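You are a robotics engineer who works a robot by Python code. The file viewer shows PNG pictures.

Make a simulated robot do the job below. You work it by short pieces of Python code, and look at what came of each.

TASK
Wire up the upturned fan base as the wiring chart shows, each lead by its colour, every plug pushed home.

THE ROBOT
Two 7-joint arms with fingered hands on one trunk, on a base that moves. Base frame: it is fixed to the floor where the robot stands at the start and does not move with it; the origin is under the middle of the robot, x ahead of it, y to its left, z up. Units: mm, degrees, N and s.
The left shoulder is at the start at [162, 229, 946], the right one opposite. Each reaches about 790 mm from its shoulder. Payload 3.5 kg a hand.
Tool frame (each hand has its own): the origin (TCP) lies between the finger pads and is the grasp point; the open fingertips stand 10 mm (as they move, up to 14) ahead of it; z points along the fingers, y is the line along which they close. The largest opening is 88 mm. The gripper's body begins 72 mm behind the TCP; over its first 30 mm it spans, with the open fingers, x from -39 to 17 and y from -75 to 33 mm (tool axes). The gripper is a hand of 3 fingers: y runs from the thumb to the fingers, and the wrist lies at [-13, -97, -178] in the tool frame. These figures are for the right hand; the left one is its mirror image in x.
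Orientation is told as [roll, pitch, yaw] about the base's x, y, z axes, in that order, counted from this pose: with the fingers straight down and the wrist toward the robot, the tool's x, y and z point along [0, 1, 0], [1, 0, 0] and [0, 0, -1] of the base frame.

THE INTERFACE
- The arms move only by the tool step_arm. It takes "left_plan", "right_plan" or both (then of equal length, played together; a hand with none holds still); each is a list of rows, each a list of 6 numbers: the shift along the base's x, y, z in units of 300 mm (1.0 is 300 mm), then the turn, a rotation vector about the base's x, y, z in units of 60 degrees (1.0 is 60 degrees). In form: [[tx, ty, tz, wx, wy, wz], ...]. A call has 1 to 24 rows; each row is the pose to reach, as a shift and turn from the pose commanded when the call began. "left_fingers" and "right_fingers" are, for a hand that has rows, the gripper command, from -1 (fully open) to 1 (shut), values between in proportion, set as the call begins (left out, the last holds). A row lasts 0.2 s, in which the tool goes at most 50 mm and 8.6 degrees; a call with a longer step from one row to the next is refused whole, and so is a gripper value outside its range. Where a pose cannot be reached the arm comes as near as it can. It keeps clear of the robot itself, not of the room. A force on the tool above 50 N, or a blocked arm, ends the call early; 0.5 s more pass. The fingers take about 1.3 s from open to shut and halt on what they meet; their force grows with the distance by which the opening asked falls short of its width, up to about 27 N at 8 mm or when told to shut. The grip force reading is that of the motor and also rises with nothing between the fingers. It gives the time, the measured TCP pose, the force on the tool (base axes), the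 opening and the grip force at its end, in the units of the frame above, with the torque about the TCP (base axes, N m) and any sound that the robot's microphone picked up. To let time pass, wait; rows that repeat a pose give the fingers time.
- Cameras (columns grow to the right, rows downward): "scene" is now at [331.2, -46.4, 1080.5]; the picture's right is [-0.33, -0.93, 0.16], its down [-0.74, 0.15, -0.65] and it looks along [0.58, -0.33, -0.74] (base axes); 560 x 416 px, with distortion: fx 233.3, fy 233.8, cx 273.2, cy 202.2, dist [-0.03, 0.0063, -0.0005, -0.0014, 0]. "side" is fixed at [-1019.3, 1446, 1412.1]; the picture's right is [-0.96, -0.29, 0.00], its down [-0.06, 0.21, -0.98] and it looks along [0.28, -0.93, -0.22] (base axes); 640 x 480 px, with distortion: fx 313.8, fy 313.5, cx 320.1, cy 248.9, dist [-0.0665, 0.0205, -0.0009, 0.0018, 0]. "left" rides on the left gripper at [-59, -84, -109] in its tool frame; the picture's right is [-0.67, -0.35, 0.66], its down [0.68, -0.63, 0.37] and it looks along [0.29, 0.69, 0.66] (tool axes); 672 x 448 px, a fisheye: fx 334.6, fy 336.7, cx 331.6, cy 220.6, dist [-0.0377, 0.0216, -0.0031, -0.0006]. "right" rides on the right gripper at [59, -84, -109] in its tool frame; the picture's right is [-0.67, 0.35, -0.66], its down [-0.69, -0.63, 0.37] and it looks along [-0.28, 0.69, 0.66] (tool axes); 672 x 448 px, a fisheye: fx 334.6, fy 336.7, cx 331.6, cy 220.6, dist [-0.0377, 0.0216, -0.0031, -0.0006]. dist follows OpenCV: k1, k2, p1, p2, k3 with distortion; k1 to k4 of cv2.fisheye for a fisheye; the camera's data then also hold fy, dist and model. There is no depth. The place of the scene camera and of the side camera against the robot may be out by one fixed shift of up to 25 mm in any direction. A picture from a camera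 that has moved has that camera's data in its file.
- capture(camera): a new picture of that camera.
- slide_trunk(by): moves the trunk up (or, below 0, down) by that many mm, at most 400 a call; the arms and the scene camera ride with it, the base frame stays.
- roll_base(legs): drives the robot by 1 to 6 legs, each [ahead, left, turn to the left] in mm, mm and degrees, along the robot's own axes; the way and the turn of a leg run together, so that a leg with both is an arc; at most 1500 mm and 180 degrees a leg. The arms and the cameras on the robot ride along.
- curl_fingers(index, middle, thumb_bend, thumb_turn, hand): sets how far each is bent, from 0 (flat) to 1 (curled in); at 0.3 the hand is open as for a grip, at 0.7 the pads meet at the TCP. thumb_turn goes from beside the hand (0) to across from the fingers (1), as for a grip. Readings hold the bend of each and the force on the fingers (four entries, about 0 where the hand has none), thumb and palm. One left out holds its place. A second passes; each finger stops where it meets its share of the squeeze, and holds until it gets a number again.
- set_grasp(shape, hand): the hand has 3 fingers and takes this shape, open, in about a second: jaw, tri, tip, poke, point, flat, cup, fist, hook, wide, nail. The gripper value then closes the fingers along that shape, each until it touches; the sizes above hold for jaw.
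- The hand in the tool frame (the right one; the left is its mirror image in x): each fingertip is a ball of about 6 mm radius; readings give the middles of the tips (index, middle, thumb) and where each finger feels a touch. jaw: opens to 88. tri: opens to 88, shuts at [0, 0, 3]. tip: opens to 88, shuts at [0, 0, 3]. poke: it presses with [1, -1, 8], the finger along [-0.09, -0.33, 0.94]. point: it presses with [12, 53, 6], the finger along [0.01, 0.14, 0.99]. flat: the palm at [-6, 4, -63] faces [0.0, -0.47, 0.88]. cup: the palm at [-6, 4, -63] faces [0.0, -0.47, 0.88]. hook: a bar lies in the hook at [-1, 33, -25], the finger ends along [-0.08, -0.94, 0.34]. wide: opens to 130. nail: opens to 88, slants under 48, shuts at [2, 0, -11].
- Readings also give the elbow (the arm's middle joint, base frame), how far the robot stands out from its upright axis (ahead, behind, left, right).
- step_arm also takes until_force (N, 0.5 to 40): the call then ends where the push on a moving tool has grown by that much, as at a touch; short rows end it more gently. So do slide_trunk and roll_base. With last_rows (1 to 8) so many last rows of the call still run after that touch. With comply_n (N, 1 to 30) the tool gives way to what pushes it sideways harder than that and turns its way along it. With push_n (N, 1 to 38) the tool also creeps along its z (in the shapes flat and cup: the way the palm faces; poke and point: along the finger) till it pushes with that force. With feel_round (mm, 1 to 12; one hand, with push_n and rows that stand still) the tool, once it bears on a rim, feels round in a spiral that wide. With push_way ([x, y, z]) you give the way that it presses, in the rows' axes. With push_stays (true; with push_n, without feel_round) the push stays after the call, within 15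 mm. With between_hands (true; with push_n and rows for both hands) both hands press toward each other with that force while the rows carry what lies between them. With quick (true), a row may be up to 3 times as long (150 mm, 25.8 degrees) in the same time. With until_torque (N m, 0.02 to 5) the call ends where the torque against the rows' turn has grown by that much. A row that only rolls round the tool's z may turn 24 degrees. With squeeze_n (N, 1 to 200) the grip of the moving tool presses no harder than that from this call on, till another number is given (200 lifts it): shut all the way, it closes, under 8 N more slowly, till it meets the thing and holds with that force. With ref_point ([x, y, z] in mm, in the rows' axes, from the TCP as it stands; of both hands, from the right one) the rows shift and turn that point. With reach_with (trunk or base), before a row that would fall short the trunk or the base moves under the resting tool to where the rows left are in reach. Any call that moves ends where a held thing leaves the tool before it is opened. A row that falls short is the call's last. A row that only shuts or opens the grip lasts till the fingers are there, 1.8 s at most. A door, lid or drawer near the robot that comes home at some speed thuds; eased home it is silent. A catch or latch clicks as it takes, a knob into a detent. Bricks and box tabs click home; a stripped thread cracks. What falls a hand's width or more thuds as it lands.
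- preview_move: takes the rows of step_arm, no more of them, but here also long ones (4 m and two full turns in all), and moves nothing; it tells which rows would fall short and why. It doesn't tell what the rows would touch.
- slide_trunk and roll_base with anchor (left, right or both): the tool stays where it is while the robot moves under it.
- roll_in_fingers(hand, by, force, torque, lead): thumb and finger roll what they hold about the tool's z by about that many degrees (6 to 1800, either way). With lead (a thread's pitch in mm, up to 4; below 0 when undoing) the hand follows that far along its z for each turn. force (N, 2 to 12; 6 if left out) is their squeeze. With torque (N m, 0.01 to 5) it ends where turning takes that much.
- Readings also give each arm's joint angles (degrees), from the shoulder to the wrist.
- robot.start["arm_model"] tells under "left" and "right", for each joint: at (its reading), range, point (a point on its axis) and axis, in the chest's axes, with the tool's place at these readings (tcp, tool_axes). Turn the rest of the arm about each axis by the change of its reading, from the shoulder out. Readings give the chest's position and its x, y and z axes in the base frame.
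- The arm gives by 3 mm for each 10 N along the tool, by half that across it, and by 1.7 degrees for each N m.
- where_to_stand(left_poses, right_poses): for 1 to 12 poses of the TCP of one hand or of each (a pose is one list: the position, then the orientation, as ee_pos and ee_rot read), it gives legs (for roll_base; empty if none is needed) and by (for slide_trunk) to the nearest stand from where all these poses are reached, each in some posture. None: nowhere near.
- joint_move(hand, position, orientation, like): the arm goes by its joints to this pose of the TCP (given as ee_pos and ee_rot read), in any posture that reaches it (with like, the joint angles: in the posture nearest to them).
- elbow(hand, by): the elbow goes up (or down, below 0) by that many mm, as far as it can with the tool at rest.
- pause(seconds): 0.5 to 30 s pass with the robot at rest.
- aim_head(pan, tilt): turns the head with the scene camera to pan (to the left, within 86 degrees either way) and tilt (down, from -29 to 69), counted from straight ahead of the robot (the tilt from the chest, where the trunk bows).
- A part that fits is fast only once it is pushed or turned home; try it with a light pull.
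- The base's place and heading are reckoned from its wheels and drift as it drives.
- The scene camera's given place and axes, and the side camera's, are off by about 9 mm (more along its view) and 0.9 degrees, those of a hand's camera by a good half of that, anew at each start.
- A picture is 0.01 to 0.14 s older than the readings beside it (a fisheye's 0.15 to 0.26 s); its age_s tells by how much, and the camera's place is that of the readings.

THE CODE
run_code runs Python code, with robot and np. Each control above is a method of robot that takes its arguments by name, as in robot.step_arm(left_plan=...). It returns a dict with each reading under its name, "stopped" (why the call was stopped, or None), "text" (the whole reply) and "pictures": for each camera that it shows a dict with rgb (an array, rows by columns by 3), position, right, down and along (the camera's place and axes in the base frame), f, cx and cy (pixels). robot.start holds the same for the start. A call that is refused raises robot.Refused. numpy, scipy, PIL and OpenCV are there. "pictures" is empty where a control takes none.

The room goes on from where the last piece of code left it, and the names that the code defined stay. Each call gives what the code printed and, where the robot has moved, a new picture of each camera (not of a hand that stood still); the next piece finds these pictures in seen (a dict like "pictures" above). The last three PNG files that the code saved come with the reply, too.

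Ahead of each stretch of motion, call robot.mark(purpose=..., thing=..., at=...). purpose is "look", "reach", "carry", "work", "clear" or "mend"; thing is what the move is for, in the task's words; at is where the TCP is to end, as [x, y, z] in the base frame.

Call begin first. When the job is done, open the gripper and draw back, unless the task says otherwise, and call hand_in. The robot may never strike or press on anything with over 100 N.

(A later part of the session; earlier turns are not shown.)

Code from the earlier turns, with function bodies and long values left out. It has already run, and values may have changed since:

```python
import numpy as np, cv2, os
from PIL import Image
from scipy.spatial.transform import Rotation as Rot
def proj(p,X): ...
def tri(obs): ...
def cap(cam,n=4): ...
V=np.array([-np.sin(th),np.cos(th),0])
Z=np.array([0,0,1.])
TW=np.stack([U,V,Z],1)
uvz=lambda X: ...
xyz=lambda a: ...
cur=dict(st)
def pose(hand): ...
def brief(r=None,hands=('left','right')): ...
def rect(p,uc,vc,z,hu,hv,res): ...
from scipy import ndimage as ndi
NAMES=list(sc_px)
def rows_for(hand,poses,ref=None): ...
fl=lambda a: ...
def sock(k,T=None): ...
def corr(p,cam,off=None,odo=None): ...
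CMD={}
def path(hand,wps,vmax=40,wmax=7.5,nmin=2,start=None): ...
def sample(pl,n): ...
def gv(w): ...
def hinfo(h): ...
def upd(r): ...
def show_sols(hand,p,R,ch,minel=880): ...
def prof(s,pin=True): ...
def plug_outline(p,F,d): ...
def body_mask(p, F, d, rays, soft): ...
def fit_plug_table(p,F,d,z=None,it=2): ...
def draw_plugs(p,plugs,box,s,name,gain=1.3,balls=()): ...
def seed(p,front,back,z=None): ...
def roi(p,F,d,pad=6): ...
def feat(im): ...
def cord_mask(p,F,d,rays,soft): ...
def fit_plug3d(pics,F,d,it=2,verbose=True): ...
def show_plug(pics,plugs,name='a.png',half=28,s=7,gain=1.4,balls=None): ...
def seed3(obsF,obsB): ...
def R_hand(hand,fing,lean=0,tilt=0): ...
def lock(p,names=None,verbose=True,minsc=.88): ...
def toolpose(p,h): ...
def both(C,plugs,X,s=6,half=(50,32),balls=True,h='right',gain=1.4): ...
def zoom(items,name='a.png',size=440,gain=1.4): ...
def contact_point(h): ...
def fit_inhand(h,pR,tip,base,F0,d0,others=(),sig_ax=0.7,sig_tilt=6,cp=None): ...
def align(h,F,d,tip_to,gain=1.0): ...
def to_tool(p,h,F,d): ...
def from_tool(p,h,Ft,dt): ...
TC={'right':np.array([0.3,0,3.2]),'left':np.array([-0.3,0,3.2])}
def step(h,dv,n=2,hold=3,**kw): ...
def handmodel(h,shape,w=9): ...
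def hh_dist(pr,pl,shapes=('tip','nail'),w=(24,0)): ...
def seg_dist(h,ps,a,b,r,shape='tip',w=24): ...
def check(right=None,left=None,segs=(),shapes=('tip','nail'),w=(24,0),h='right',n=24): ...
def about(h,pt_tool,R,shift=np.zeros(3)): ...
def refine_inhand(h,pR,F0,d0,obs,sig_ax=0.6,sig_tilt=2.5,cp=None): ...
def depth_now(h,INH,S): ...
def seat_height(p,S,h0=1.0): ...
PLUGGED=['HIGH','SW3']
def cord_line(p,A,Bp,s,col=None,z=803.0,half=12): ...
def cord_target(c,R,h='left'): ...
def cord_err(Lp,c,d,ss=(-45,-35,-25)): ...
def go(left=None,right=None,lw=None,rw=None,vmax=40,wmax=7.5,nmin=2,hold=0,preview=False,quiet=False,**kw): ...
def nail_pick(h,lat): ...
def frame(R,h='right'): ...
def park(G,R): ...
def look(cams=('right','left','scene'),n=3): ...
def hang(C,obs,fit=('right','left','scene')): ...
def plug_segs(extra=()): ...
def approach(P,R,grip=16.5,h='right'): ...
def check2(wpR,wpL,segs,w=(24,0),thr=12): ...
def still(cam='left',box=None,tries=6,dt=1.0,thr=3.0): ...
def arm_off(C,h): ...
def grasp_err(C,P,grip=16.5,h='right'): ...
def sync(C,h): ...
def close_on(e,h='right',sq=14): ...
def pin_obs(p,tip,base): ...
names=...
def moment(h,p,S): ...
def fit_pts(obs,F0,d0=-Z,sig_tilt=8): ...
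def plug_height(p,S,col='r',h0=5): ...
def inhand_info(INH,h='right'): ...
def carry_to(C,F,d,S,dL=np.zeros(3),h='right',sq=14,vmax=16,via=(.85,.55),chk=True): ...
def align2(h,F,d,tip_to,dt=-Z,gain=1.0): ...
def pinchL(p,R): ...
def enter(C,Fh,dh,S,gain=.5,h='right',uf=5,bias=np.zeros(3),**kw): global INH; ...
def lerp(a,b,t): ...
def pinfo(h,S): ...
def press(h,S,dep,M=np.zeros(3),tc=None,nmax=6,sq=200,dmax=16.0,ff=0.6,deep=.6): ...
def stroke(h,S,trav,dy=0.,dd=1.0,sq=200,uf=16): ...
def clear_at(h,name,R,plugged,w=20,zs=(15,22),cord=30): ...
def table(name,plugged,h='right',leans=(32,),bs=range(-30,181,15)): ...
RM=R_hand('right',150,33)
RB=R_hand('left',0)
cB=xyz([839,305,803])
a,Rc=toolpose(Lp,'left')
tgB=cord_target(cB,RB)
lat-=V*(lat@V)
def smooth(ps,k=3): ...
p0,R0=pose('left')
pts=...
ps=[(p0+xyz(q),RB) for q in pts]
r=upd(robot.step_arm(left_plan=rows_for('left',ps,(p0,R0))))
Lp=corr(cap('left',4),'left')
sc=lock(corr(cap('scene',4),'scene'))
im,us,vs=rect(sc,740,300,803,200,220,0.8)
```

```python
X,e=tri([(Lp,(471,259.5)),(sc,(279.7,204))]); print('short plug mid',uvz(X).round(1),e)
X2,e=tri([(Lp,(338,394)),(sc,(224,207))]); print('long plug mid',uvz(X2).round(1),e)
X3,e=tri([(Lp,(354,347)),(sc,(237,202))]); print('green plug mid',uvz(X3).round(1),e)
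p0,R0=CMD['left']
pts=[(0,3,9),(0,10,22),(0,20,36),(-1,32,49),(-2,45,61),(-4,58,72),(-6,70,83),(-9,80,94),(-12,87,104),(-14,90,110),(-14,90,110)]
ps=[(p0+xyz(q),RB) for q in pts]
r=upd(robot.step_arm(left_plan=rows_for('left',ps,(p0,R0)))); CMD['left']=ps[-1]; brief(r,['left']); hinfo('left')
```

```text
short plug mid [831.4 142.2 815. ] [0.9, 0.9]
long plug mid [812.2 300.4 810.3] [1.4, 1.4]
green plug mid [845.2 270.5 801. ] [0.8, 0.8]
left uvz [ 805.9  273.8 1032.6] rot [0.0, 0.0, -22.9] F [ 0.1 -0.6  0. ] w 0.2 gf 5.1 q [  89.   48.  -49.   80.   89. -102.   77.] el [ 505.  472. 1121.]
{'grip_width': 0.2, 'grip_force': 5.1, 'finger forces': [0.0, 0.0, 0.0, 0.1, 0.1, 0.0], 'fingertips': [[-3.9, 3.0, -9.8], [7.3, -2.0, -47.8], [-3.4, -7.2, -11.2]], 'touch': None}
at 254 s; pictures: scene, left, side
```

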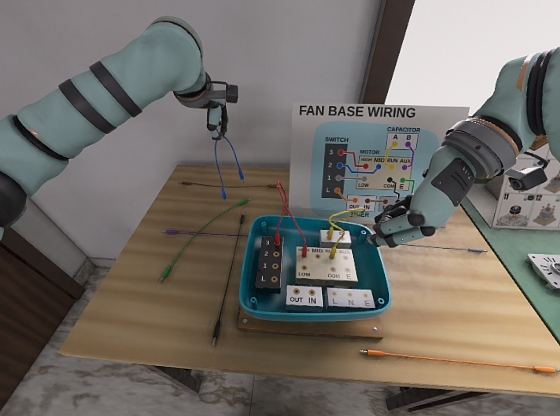

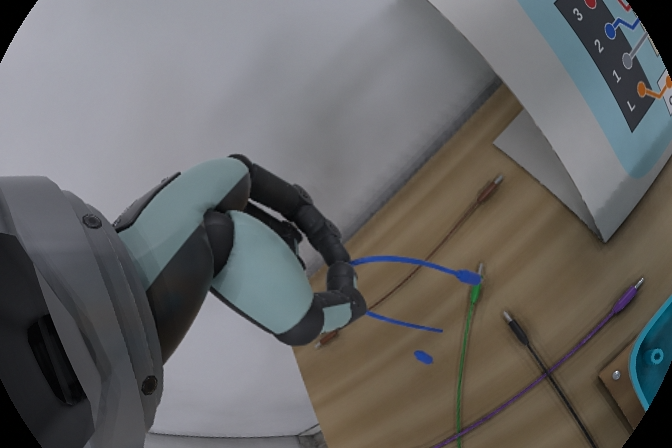

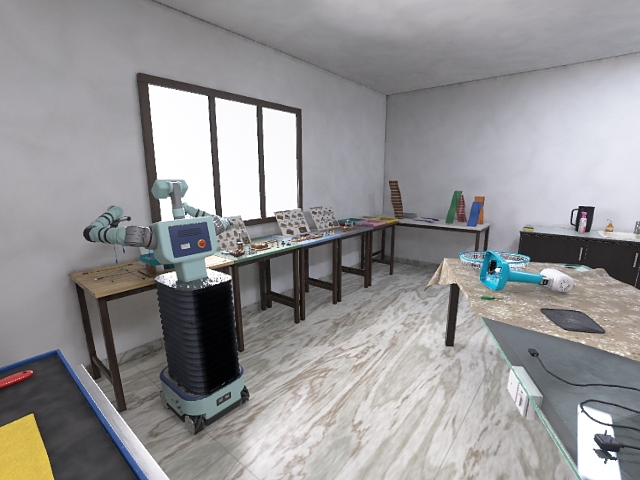

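```python
def shaped(h,wps,n,taps=(4,3)):
    p0,R0=CMD.get(h) or pose(h); ps=sample(path(h,wps),n)
    # unwrapped turn vectors
    rv=np.array([Rot.from_matrix(R@R0.T).as_rotvec() for p,R in ps]); X=np.c_[np.array([p-p0 for p,R in ps]),rv]
    for k in taps:
        X=np.r_[np.zeros((k-1,6)),X,[X[-1]]*(k-1)]; X=np.array([X[i:i+k].mean(0) for i in range(len(X)-k+1)])
    return [(p0+x[:3],Rot.from_rotvec(x[3:]).as_matrix()@R0) for x in X]
def play(hold=0,lw=None,rw=None,quiet=False,**hp):
    kw={k:v for k,v in hp.items() if k not in('left','right')}; hp={k:v for k,v in hp.items() if k in('left','right')}
    n=max(len(v) for v in hp.values())+hold; a={}
    for h,ps in hp.items():
        ps=ps+[ps[-1]]*(n-len(ps)); a[h+'_plan']=rows_for(h,ps,CMD.get(h))
        d=np.diff(np.r_[np.zeros((1,6)),np.array(a[h+'_plan'])],axis=0); print(h,n,'max step %.0f mm %.1f deg'%(np.linalg.norm(d[:,:3],axis=1).max()*300,np.linalg.norm(d[:,3:],axis=1).max()*60))
    if lw is not None: a['left_fingers']=gv(lw)
    if rw is not None: a['right_fingers']=gv(rw)
    r=upd(robot.step_arm(**a,**kw))
    for h,ps in hp.items():
        pm,Rm=pose(h); off=np.linalg.norm(pm-ps[-1][0])>8 or np.degrees(Rot.from_matrix(Rm@ps[-1][1].T).magnitude())>3
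        if r['stopped'] or off: CMD.pop(h,None); print('OFF',r['stopped'],[l for l in r['text'].split('\n') if 'short' in l])
        else: CMD[h]=ps[-1]
    snd=[l for l in r['text'].split('\n') if any(w in l for w in ('sound','thud','click','heard','microphone'))]
    if snd: print(snd)
    if not quiet: brief(r,list(hp))
    return r
RL=R_hand('left',-122,0,14)
wps=[(xyz([700,285,1095]),R_hand('left',-38,0,4)),(xyz([595,245,1135]),R_hand('left',-74,0,8)),(xyz([545,165,1138]),R_hand('left',-100,0,12)),(xyz([537,78,1134]),RL)]
ps=shaped('left',wps,19)
rows=np.array(rows_for('left',ps,CMD['left'])); d=np.diff(np.r_[np.zeros((1,6)),rows],axis=0); print(len(ps),(np.linalg.norm(d[:,3:],axis=1)*60).round(1),(np.linalg.norm(d[:,:3],axis=1)*300).round(0))
print(robot.preview_move(left_plan=rows.tolist())['text'][:300]); print(min(hh_dist(CMD['right'],x,('tip','nail'),(24,0)) for x in ps))
```

```text
24 [0.2 1.  2.3 4.1 5.6 6.6 7.  6.9 6.9 6.9 7.  7.  6.9 6.9 6.9 7.  7.  7.
 6.6 5.6 4.1 2.3 1.  0.2] [ 1.  3.  7. 13. 18. 21. 22. 22. 22. 22. 23. 23. 22. 22. 23. 24. 25. 25.
 25. 22. 16.  9.  4.  1.]
every row is in reach
left fingertips at the last pose, as now bent (base frame): [[523.0, -135.0, 1143.0], [541.0, -136.0, 1178.0], [532.0, -130.0, 1141.0]]
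(np.float64(56.9), 'palm', 'md0')
at 256 s; pictures: scene, side
```

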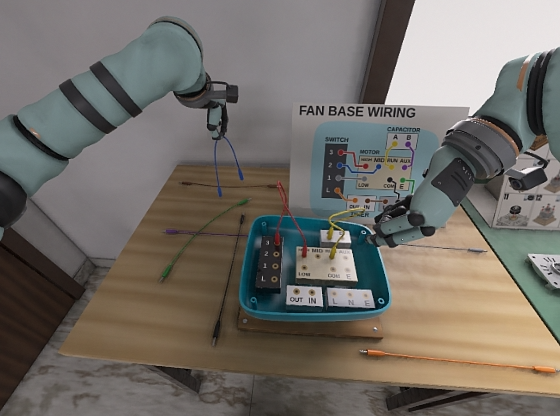

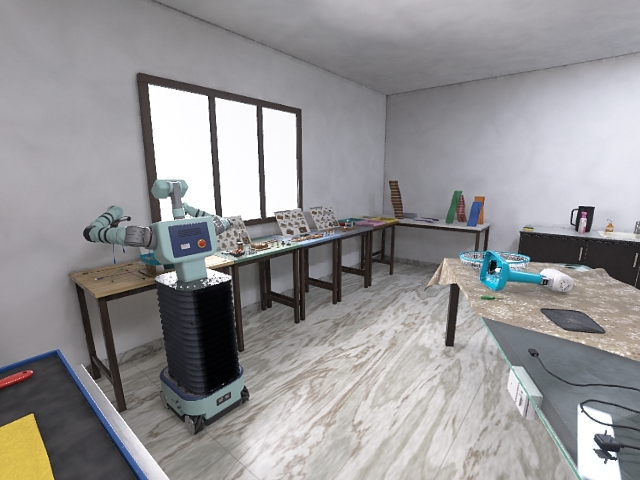

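```python
play(left=ps)
def swing(cam,dt=.5):
    a=cap(cam,1)['rgb'].astype(float); upd(robot.pause(seconds=dt)); b=cap(cam,1)['rgb'].astype(float)
    df=cv2.GaussianBlur(np.abs(cv2.GaussianBlur(a-b,(0,0),1.2)).max(2),(0,0),1.5); i=np.unravel_index(df.argmax(),df.shape); print('t',cur['time_s'],'diff %.1f'%df.max(),i[::-1]); return df.max()
```

```text
left 24 max step 25 mm 7.0 deg
left uvz [ 537.9   78.7 1131.8] rot [-0.2, -14.1, -144.6] F [ 0.7 -0.2  0.2] w 0.2 gf 5.3 q [  91.   32.  -33.   92.  154. -108.   -1.] el [ 530.  401. 1111.]
at 261 s; pictures: scene, left, side
```

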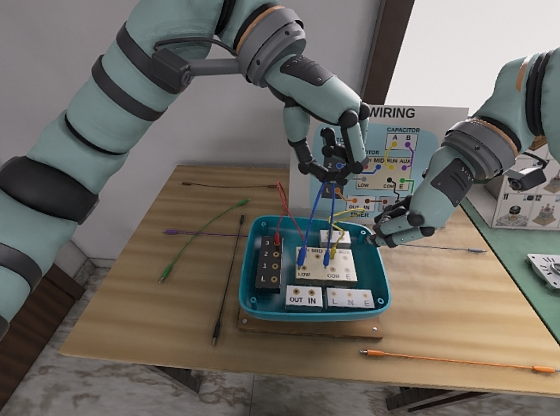

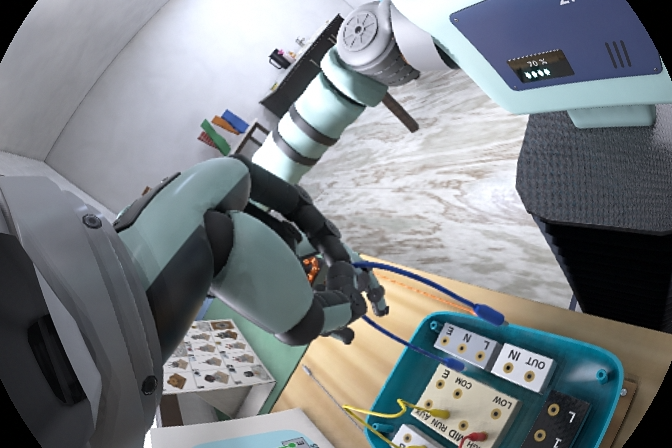

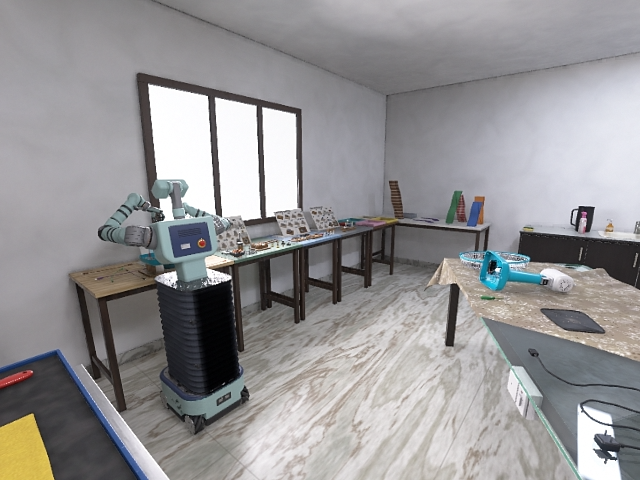

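```python
C=look()
zoom([(C['left'],np.array([475,340]),45,[]),(C['scene'],np.array([316,258]),25,[]),(C['right'],np.array([280,270]),130,[])],size=520,gain=1.5)
print([np.round(proj(C['right'],xyz([560,60,965])))])
```

```text
lock right 10 rms 0.03 [ 0.42 -0.52  0.74  0.04  0.07  0.  ]
lock left 13 rms 0.05 [ 0.08 -0.38 -0.48  0.    0.05  0.05]
lock scene 12 rms 0.09 [ 0.67  0.55 -0.16 -0.06  0.08 -0.02]
box (430, 295) scale 5.78 at x 0
box (291, 233) scale 10.4 at x 520
box (150, 140) scale 2.0 at x 1040
[array([245., 284.])]
at 262 s; pictures: a.png
```

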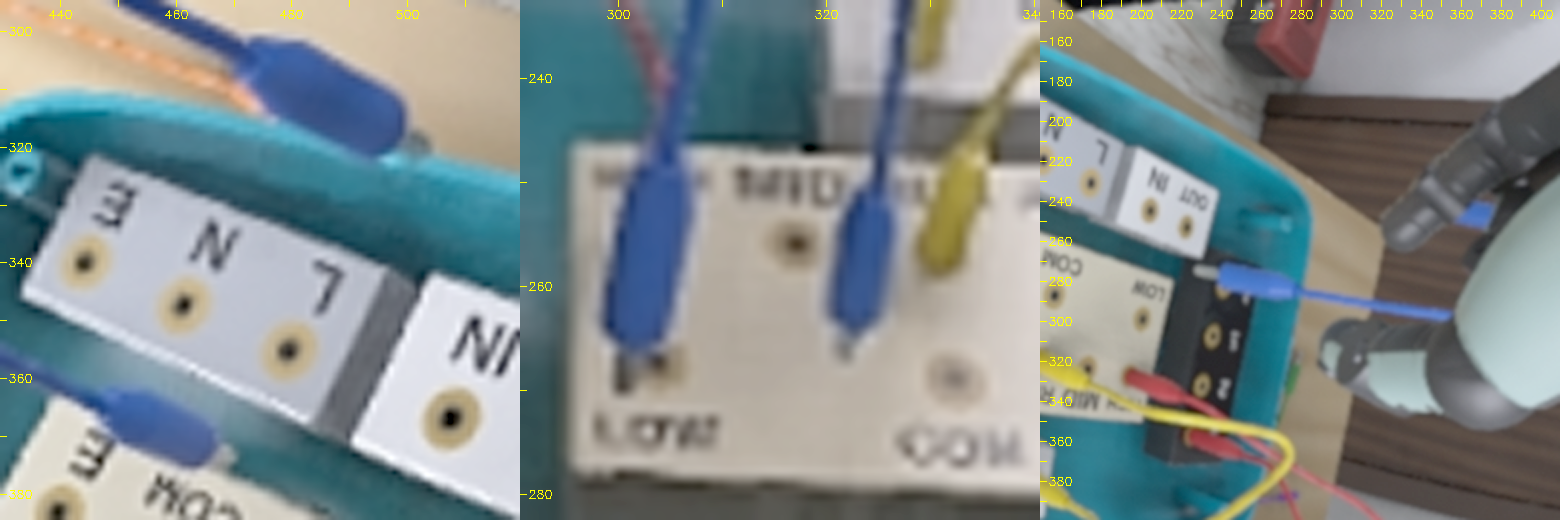

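```python
P=hang(C,{'left':(457,368),'scene':(323.3,257.5),'right':(258,281)})
Ps=hang(C,{'left':(486,311.5),'scene':(302.7,257)},fit=('left','scene'))
zoom([(C['left'],P[0]+Z*8,22,[P]),(C['scene'],P[0]+Z*8,16,[P]),(C['right'],P[0]+Z*8,36,[P])])
def hseg(P,pin):
    return [('hang',P[0]+P[1]*14,P[0]-P[1]*30,4.5)]
sync(C,'right'); hl,y=frame(RM); G,wp=approach(P,RM); pin=pinchL(*pose('left'))
segs=plug_segs([('hang',P[0]+P[1]*14,P[0]-P[1]*30,4.5),('short',Ps[0]+Ps[1]*14,Ps[0]-Ps[1]*30,4.5),('shortc',Ps[0]-Ps[1]*30,pin,1.5),('longc',P[0]-P[1]*30,P[0]-P[1]*110,1.5)])
check2(wp,None,segs,thr=25)
```

```text
Traceback (most recent call last):
  File "code84", line 5, in hang
    if fit: return fit_plug3d([C[c] for c in fit],X-Z*14,-Z)
                   ~~~~~~~~~~^^^^^^^^^^^^^^^^^^^^^^^^^^^^^^^
  File "code45", line 22, in fit_plug3d
    rays,im=roi(p,F,d); ft=feat(im); soft=np.linalg.norm(F-p['position'])/p['f']*(.7 if p.get('cam')=='right' else .4)
            ~~~^^^^^^^
  File "code45", line 9, in roi
    uv=np.vstack(plug_outline(p,F,d)[:1]); lo=np.floor(uv.min(0)-pad).astype(int); hi=np.ceil(uv.max(0)+pad).astype(int)
                 ~~~~~~~~~~~~^^^^^^^
  File "code34", line 15, in plug_outline
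    out.append(proj(p,np.array(pts)))
                      ~~~~~~~~^^^^^
ValueError: setting an array element with a sequence. The requested array has an inhomogeneous shape after 2 dimensions. The detected shape was (6, 3) + inhomogeneous part.
at 262 s; pictures: none, as the robot has not moved
```

```python
RBL=RB; RB=4.5
import builtins,types
used=set()
for n,f in list(globals().items()):
    if isinstance(f,types.FunctionType) and f.__code__.co_filename.startswith('code'):
        def names(c):
            s=set(c.co_names)
            for k in c.co_consts:
                if isinstance(k,types.CodeType): s|=names(k)
            return s
        used|={k for k in names(f.__code__) if k in globals() and not callable(globals()[k]) and not isinstance(globals()[k],types.ModuleType)}
print(sorted(used))
P=hang(C,{'left':(457,368),'scene':(323.3,257.5),'right':(258,281)})
Ps=hang(C,{'left':(486,311.5),'scene':(302.7,257)},fit=('left','scene'))
zoom([(C['left'],P[0]+Z*8,22,[P]),(C['scene'],P[0]+Z*8,16,[P]),(C['right'],P[0]+Z*8,36,[P])])
sync(C,'right'); hl,y=frame(RM); G,wp=approach(P,RM); pin=pinchL(*pose('left'))
segs=plug_segs([('hang',P[0]+P[1]*14,P[0]-P[1]*30,4.5),('short',Ps[0]+Ps[1]*14,Ps[0]-Ps[1]*30,4.5),('shortc',Ps[0]-Ps[1]*30,pin,1.5),('longc',P[0]-P[1]*30,P[0]-P[1]*110,1.5)])
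check2(wp,None,segs,thr=25)
```

```text
['AM', 'CMD', 'CS', 'FP', 'FREE', 'FREE_S', 'GRID', 'INH', 'LIM', 'LOG', 'MOUNT', 'NAMES', 'ODO', 'OFF', 'PLUGGED', 'RB', 'R_ref', 'TC', 'TOOL', 'TUB', 'TW', 'U', 'V', 'VIEWS', 'Z', 'ZP', 'cur', 'rng', 'robot', 'save', 'x']
F [555.5  60.4 960.7] d [-0.011 -0.05  -0.999] tilt 2.9
F [ 513.    97.8 1022.4] d [-0.093 -0.005 -0.996] tilt 5.4
box (437, 347) scale 10.0 at x 0
box (307, 243) scale 13.75 at x 440
box (215, 242) scale 6.11 at x 880
hands 52.0 ('wrist', 'md0', 23)
  hang 5.0 ('md1', 23) end 5.0
  short 16.6 ('md0', 23) end 16.6
  longc 1.0 ('md1', 23) end 1.0
at 262 s; pictures: a.png
```

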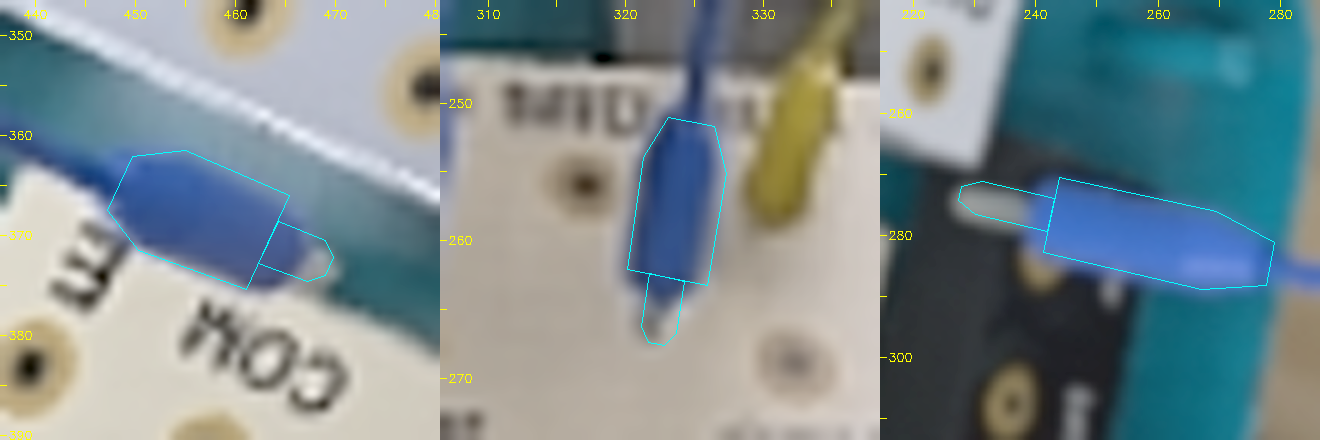

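```python
print([(b,le,clear_at('right','MID',R_hand('right',b,le),PLUGGED,w=w)) for b in (150,157) for le in (33,38) for w in (9,)])
RM=R_hand('right',155,35); hl,y=frame(RM); G,wp=approach(P,RM,grip=17)
wp[-1]=(wp[-1][0]-hl*.8,RM)
check2(wp,None,segs,thr=20)
robot.mark(purpose='reach',thing='long-strand blue plug',at=list(map(float,wp[-1][0])))
go(right=wp,vmax=18,hold=2)
C=look()
P2=fit_plug3d([C['right'],C['left']],*P); e=grasp_err(C,P2,17)
both(C,[P2],G,half=(50,35))
```

```text
[(150, 33, (-0.3, 'RUNc', 'th0')), (150, 38, (-0.5, 'RUNc', 'th0')), (157, 33, (2.8, 'RUNc', 'th0')), (157, 38, (2.3, 'RUNc', 'th0'))]
hands 56.0 ('wrist', 'md0', 23)
  hang 5.3 ('md1', 23) end 5.3
  short 18.5 ('md0', 23) end 18.5
  longc 1.2 ('md1', 23) end 1.2
right uvz [556.7  59.3 980. ] rot [-34.9, 0.1, 131.3] F [-0.6 -0.1 -0.4] w 23.9 gf 0.2 q [ 66.  51. -37. 112. 145. -95. -68.] el [ 468. -296. 1032.]
lock right 10 rms 0.06 [ 0.19 -0.28  0.09  0.04  0.1   0.03]
lock left 9 rms 0.04 [ 0.1  -0.2  -0.74  0.    0.03  0.03]
lock scene 6 rms 0.06 [ 0.73  0.58  0.17 -0.06  0.05 -0.08]
F [558.   62.8 960. ] d [ 0.032 -0.08  -0.996] tilt 5.0
err lean -1.8 fingers -0.2 up -0.7 tips [-0.2 -0.1  3.1]
at 264 s; pictures: scene, right, side, a.png
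```

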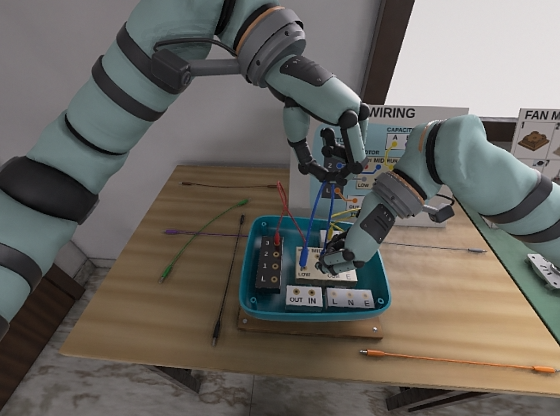

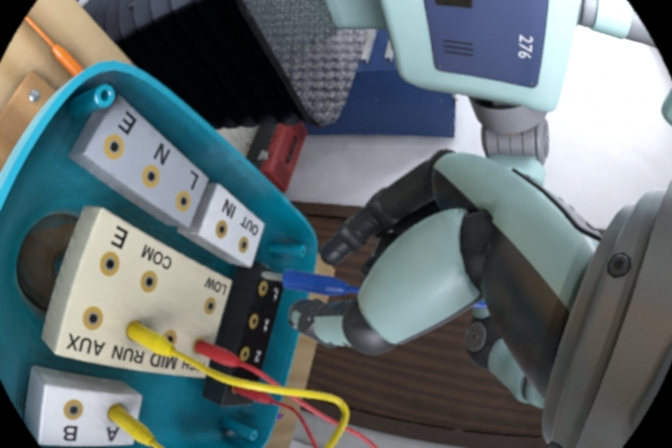

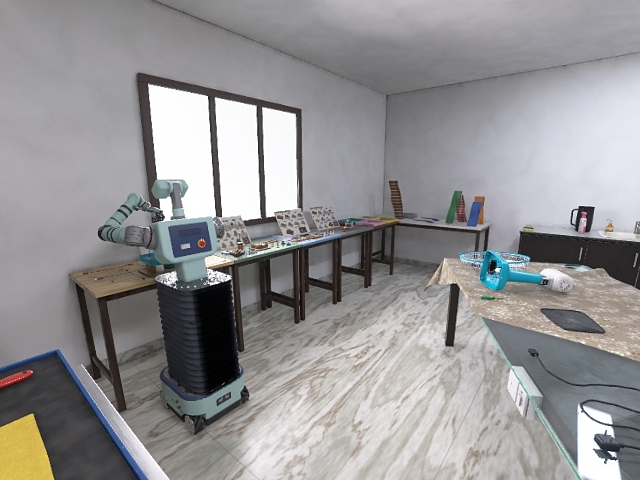

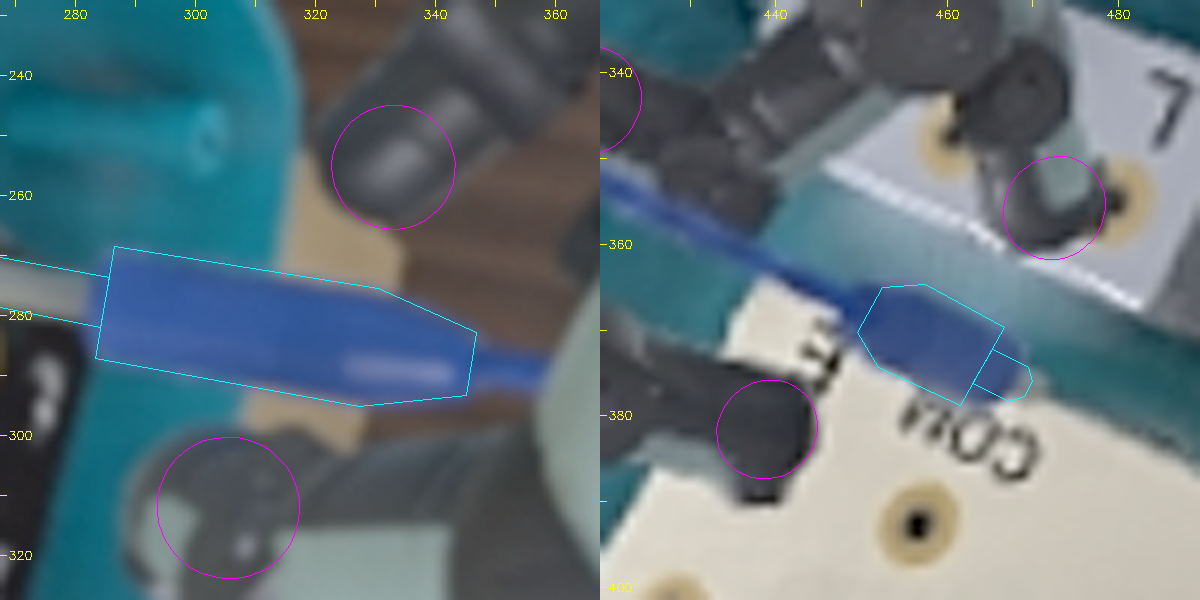

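```python
C=look()
P3=fit_plug3d([C['right'],C['left']],*P2); e=grasp_err(C,P3,17)
zoom([(C['left'],np.array([430,350]),45,[P]),(C['scene'],np.array([330,245]),28,[P])],size=700,gain=1.6)
print(cur['right_fingertips'],cur['right_finger forces'],cur['right_bend'])
```

```text
lock right 10 rms 0.06 [ 0.19 -0.26  0.08  0.04  0.11  0.04]
lock left 9 rms 0.04 [ 0.1  -0.19 -0.73  0.    0.04  0.02]
lock scene 6 rms 0.05 [ 0.73  0.57  0.13 -0.06  0.05 -0.08]
F [558.   62.8 960. ] d [ 0.032 -0.08  -0.996] tilt 5.0
err lean -1.8 fingers -0.2 up -0.7 tips [-0.2 -0.1  3.1]
box (385, 305) scale 7.78 at x 0
box (302, 217) scale 12.5 at x 700
[[-0.5, 17.7, 4.0], [-6.7, -3.2, -40.4], [0.1, -17.8, 2.2]] [0.0, 0.0, 0.1, 0.0, 0.0, 0.0] [0.58, 0.94, 0.58, 1.0]
at 264 s; pictures: a.png
```

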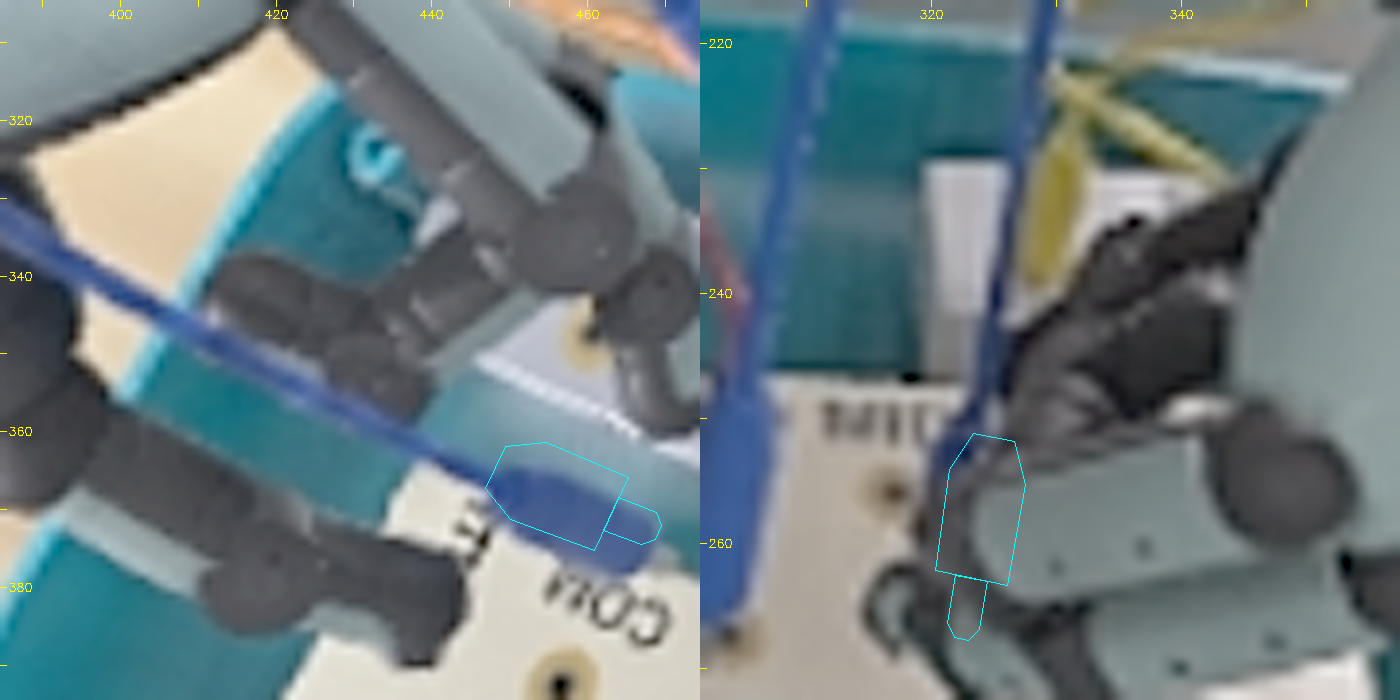

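```python
RM=R_hand('right',155,42); sync(C,'right'); hl,y=frame(RM); G,wp=approach(P,RM,grip=17)
go(right=[(wp[-1][0]-hl*.9,RM)],wmax=2.5,hold=3)
C=look()
P2=fit_plug3d([C['right'],C['left']],*P); e=grasp_err(C,P2,17)
both(C,[P2],G,half=(50,35))
```

```text
right uvz [555.6  59.7 979.3] rot [-42.1, -0.2, 131.7] F [-0.2  0.4  1. ] w 23.9 gf 0.1 q [ 60.  51. -32. 114. 143. -92. -74.] el [ 450. -306. 1007.]
lock right 10 rms 0.06 [-0.71 -0.03  0.27  0.12 -0.07 -0.03]
lock left 9 rms 0.03 [ 0.07 -0.18 -0.62  0.    0.03  0.03]
lock scene 5 rms 0.04 [ 0.68  0.52 -0.17 -0.06  0.07 -0.03]
F [558.2  63.3 960.1] d [ 0.034 -0.084 -0.996] tilt 5.2
err lean -3.1 fingers -0.2 up -0.6 tips [-0.2 -0.1  3.1]
at 266 s; pictures: scene, right, side, a.png
```

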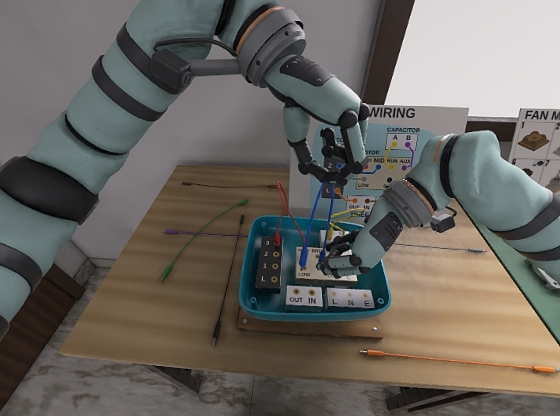

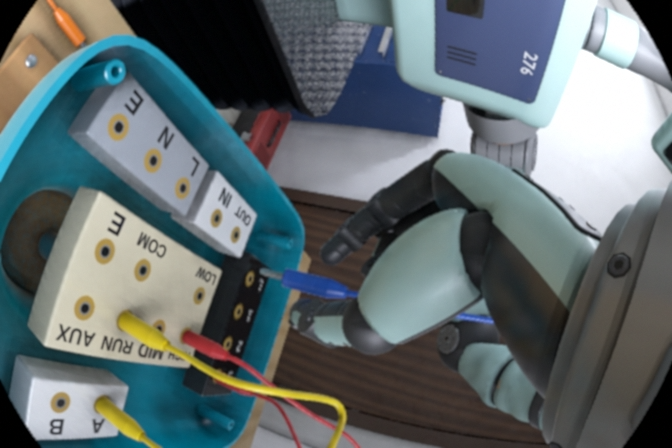

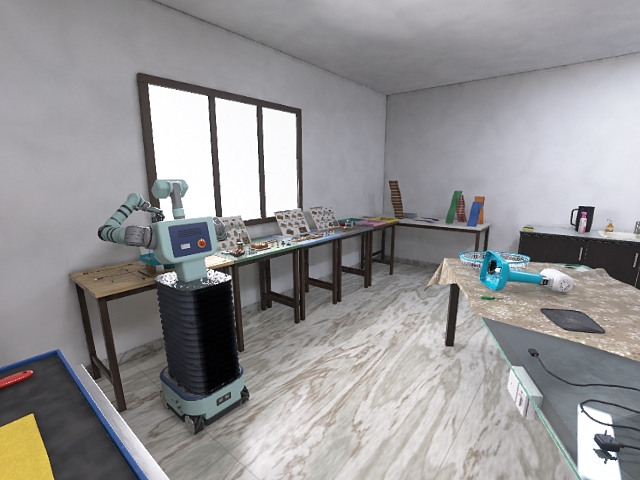

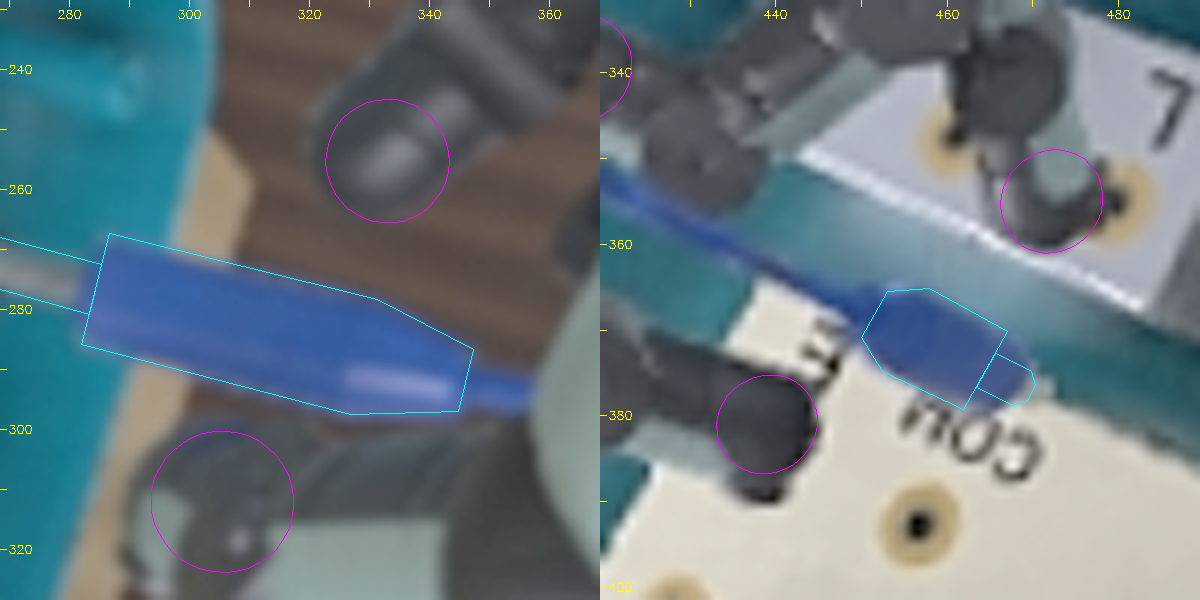

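```python
RM=R_hand('right',155,35,-1.5); sync(C,'right'); hl,y=frame(RM); G,wp=approach(P2,RM,grip=17)
go(right=[(wp[-1][0]-hl*1.0,RM)],wmax=2.5,hold=3)
C=look()
P2=fit_plug3d([C['right'],C['left']],*P2); e=grasp_err(C,P2,17)
if abs(e@hl-.9)<.5:
    r=upd(robot.step_arm(right_plan=[[0]*6]*2,right_fingers=1,squeeze_n=6)); hinfo('right'); C=look()
zoom([(C['right'],np.array([282,275]),32,[P2]),(C['left'],np.array([457,370]),22,[P2])],size=600,gain=1.6)
```

```text
right uvz [559.3  63.1 979.3] rot [-35.2, 1.4, 131.0] F [-0.2  0.9 -0.7] w 23.9 gf 0.0 q [ 66.  51. -37. 113. 143. -94. -67.] el [ 468. -296. 1028.]
lock right 11 rms 0.04 [ 1.1  -0.33 -0.34  0.09  0.05 -0.08]
lock left 9 rms 0.03 [ 0.1  -0.28 -0.61  0.01  0.03  0.02]
lock scene 7 rms 0.08 [ 0.81  0.54  0.05 -0.06  0.05 -0.08]
F [558.2  63.5 960. ] d [ 0.037 -0.092 -0.995] tilt 5.7
err lean 0.0 fingers 0.2 up -1.1 tips [-0.2 -0.1  3.1]
box (250, 243) scale 9.38 at x 0
box (435, 348) scale 13.64 at x 600
at 267 s; pictures: scene, right, side, a.png
```

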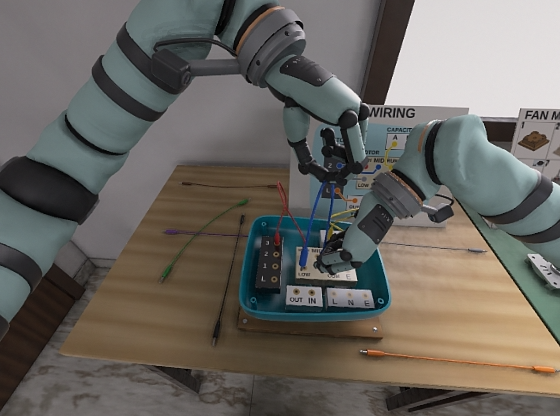

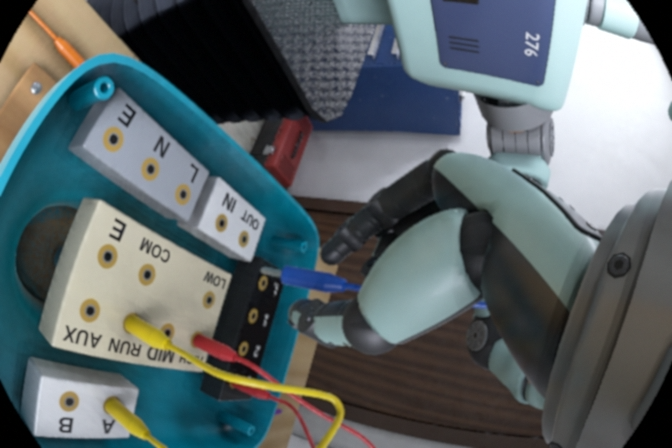

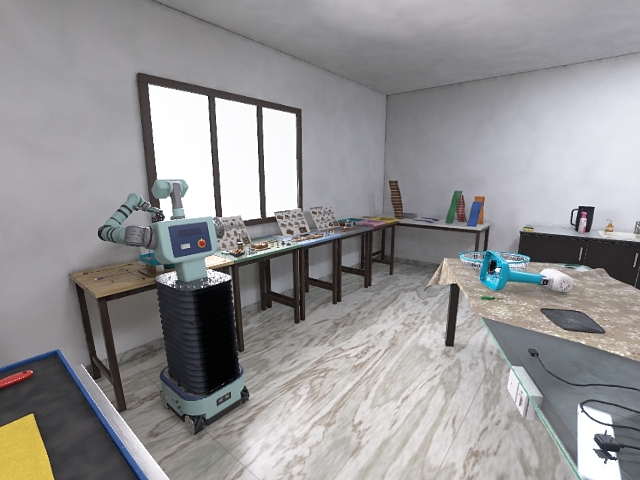

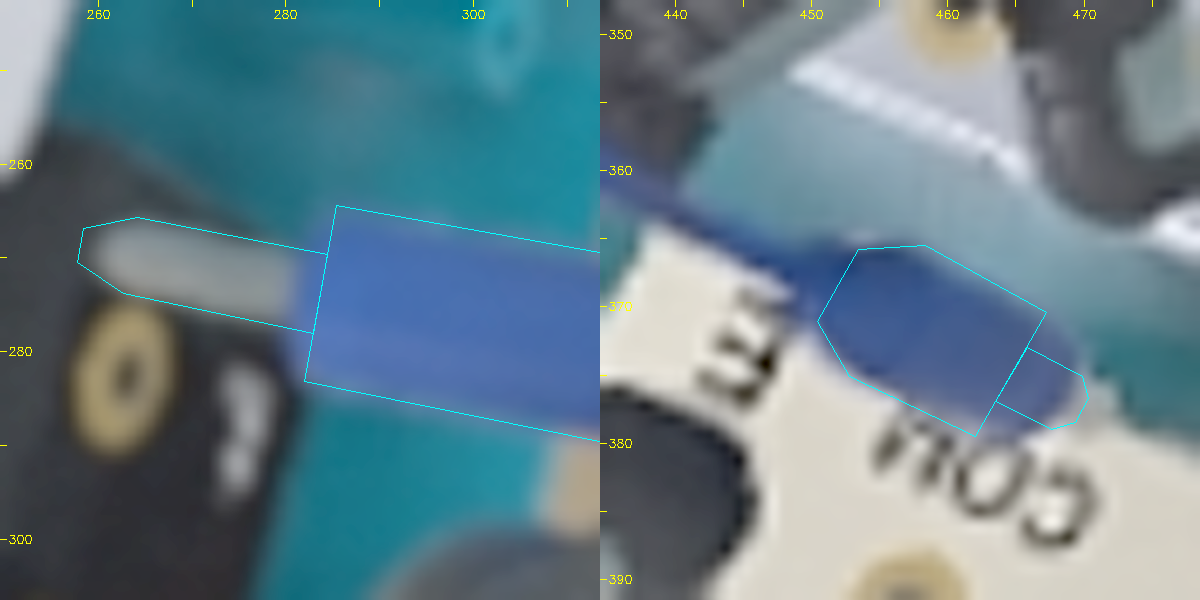

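```python
P2=fit_pts([(C['right'],-13.6,(259.5,269),.6),(C['right'],-3,(278,272.8),.35,1),(C['right'],10,(304,278.3),.35,1),(C['right'],0,(283.6,274),.8),(C['left'],30,(451.3,368),.8),(C['left'],-13.4,(471.2,378.2),.7),(C['left'],10,(460.5,372.8),.4,1)],*P2,sig_tilt=6)
e=grasp_err(C,P2,17)
def nudge_close(e,R,h='right',deep=.9,sq=6):
    hl,y=frame(R,h); dv=e-hl*deep
    if abs(dv@hl)>.35 or np.linalg.norm(dv)>1.6:
        rows=[fl(np.r_[dv/300,0,0,0])]*2; upd(robot.step_arm(**{h+'_plan':rows})); p0,R0=CMD.get(h) or pose(h)
        if h in CMD: CMD[h]=(p0+dv,R0)
    r=upd(robot.step_arm(**{h+'_plan':[[0]*6]*2,h+'_fingers':1},squeeze_n=sq)); hinfo(h)
nudge_close(e,RM)
C=look()
zoom([(C['right'],np.array([282,275]),32,[P2]),(C['left'],np.array([457,370]),22,[P2])],size=600,gain=1.6)
```

```text
chi2 1.5 F [558.2  64.2 959.5] d [ 0.024 -0.042 -0.999]
err lean 0.0 fingers 0.0 up -1.5 tips [-0.2 -0.1  3.1]
{'grip_width': 4.4, 'grip_force': 6.2, 'finger forces': [5.9, 0.1, 0.0, 0.0, 5.8, 0.0], 'fingertips': [[2.2, 7.1, 3.7], [-7.0, -3.5, -44.2], [0.1, -9.9, 1.8]], 'touch': [[1.2, 2.4, 3.4], None, [0.7, -5.2, 2.6]]}
lock right 10 rms 0.04 [ 0.64 -1.18 -0.24  0.01  0.04  0.02]
lock left 10 rms 0.03 [ 0.05 -0.26 -0.55  0.01  0.03  0.03]
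lock scene 7 rms 0.07 [ 0.8   0.55  0.01 -0.06  0.05 -0.08]
box (250, 243) scale 9.38 at x 0
box (435, 348) scale 13.64 at x 600
at 270 s; pictures: scene, right, side, a.png
```

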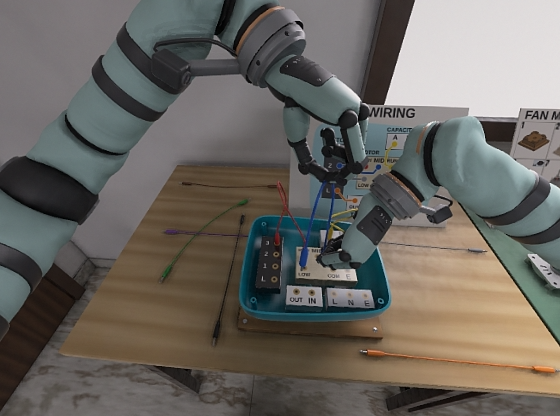

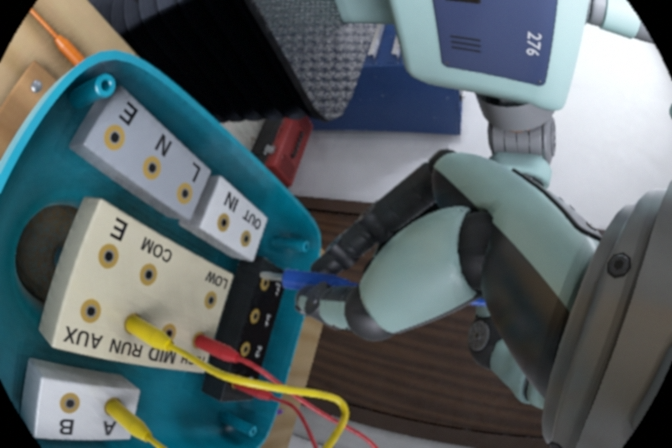

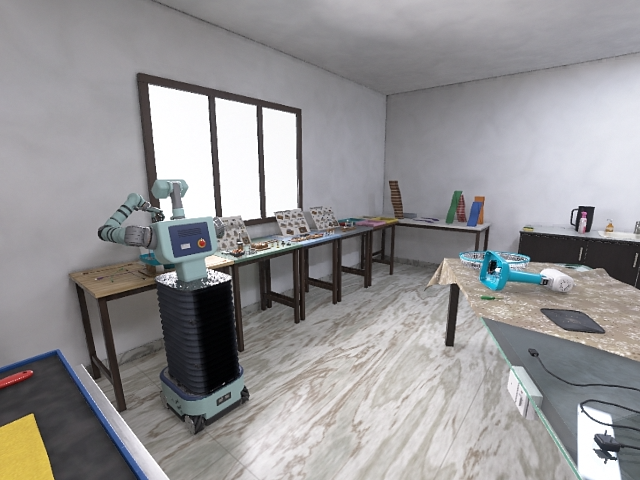

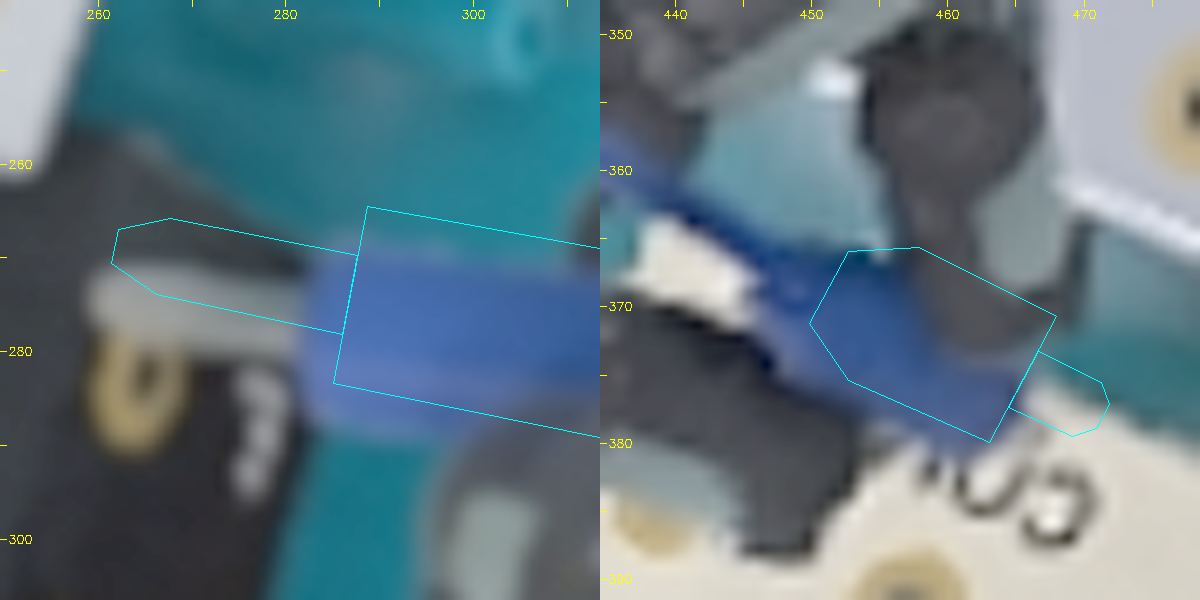

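```python
F,d=refine_inhand('right',C['right'],*P2,pin_obs(C['right'],(258.7,274),(278,276.7))+[(C['left'],30,np.array([448.5,369.5]),1.0),(C['left'],3,np.array([460.3,376.6]),.7,1),(C['right'],3,np.array([290,278.8]),.4,1)],sig_tilt=4)
INH=to_tool(C['right'],'right',F,d); inhand_info(INH)
HUE={'yellow':(54,11,.5),'red':(355,12,.42),'blue':(224,12,.45),'green':(122,22,.35),'purple':(280,18,.35),'orange':(24,8,.62),'brown':(16,10,.45)}
def cmask(p,col,dil=1.2):
    hsv=cv2.cvtColor(p['rgb'].astype(np.float32)/255,cv2.COLOR_RGB2HSV); h0,dh,s0=HUE[col]
    m=(np.abs((hsv[...,0]-h0+180)%360-180)<dh)&(hsv[...,1]>s0*(.75 if p['cam']=='scene' else 1))&(hsv[...,2]>.12)
    return ndi.distance_transform_edt(~m)
_g=np.stack(np.meshgrid(np.arange(480,750,2.5),np.arange(-100,240,2.5),np.arange(928,1075,2.5),indexing='ij'),-1).reshape(-1,3); VOX=_g@TW.T
def carve(pics,col,need=None,tol=1.6):
    cnt=np.zeros(len(VOX),int)
    for p in pics:
        dt=cmask(p,col); uv=proj(p,VOX); H,W=dt.shape; ok=(uv[:,0]>0)&(uv[:,0]<W-1)&(uv[:,1]>0)&(uv[:,1]<H-1)&((VOX-p['position'])@p['along']>10)
        v=np.full(len(VOX),99.); v[ok]=dt[uv[ok,1].round().astype(int),uv[ok,0].round().astype(int)]; cnt+=v<tol
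    return VOX[cnt>=(need or len(pics))]
def plot_cords(cl,name='b.png',hands=()):
    W=np.full((700,1400,3),255,np.uint8); cols={'yellow':(200,180,0),'red':(220,0,0),'blue':(0,0,220),'green':(0,160,0),'purple':(150,0,200),'orange':(255,120,0),'brown':(120,60,20)}
    top=lambda q:(int((240-q[1])*2),int((770-q[0])*2.0)+20); side=lambda q:(700+int((q[0]-470)*2.2),int((1130-q[2])*2.4))
    for k in NAMES:
        q=uvz(sock(k)); cv2.circle(W,top(q),8,(0,0,0),2 if k in PLUGGED else 1); cv2.putText(W,k,(top(q)[0]-14,top(q)[1]+22),0,.4,(0,0,0))
    for u_ in range(500,760,50): cv2.putText(W,str(u_),(0,top((u_,0,0))[1]),0,.4,(90,90,90)); cv2.putText(W,str(u_),(side((u_,0,900))[0]-10,side((u_,0,890))[1]),0,.4,(90,90,90))
    for v_ in range(-100,240,50): cv2.putText(W,str(v_),(top((0,v_,0))[0]-10,690),0,.4,(90,90,90))
    for z_ in range(900,1130,50): cv2.putText(W,str(z_),(690,side((0,0,z_))[1]),0,.4,(90,90,90))
    for h,ps,shape,w in hands:
        A,ra,na=handmodel(h,shape,w); A=(ps[0]+A@ps[1].T)@TW
        for q,r_ in zip(A,ra): cv2.circle(W,top(q),int(r_*2),(190,190,190),1); cv2.circle(W,side(q),int(r_*2.3),(190,190,190),1)
    for c,X in cl.items():
        for q in X@TW: cv2.circle(W,top(q),2,cols[c],-1); cv2.circle(W,side(q),2,cols[c],-1)
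    Image.fromarray(W).save(name)
CL={c:carve([C['right'],C['left'],C['scene'],sc],c,need=3) for c in ('yellow','red')}
CL={c:carve([C['right'],sc,C['left']],c) for c in ('yellow','red')}; print({c:len(x) for c,x in CL.items()})
CL2={c:carve([C['right'],sc],c,tol=1.) for c in ('yellow','red')}
S_=sock('MID'); plot_cords(CL2,hands=[('right',(S_+Z*16-RM@TC['right'],RM),'tip',9)])
```

```text
chi2 5.4 tip [561.57  61.75 945.61] sd [0.25 0.96 0.59] d [ 0.067 -0.053 -0.996] tilt 4.9 grip at 16.4
grip at 16.6, inside by 1.5, toward index -2.4, lean 36.3, ytilt -3.5
{'yellow': 164, 'red': 66}
at 270 s; pictures: b.png
```

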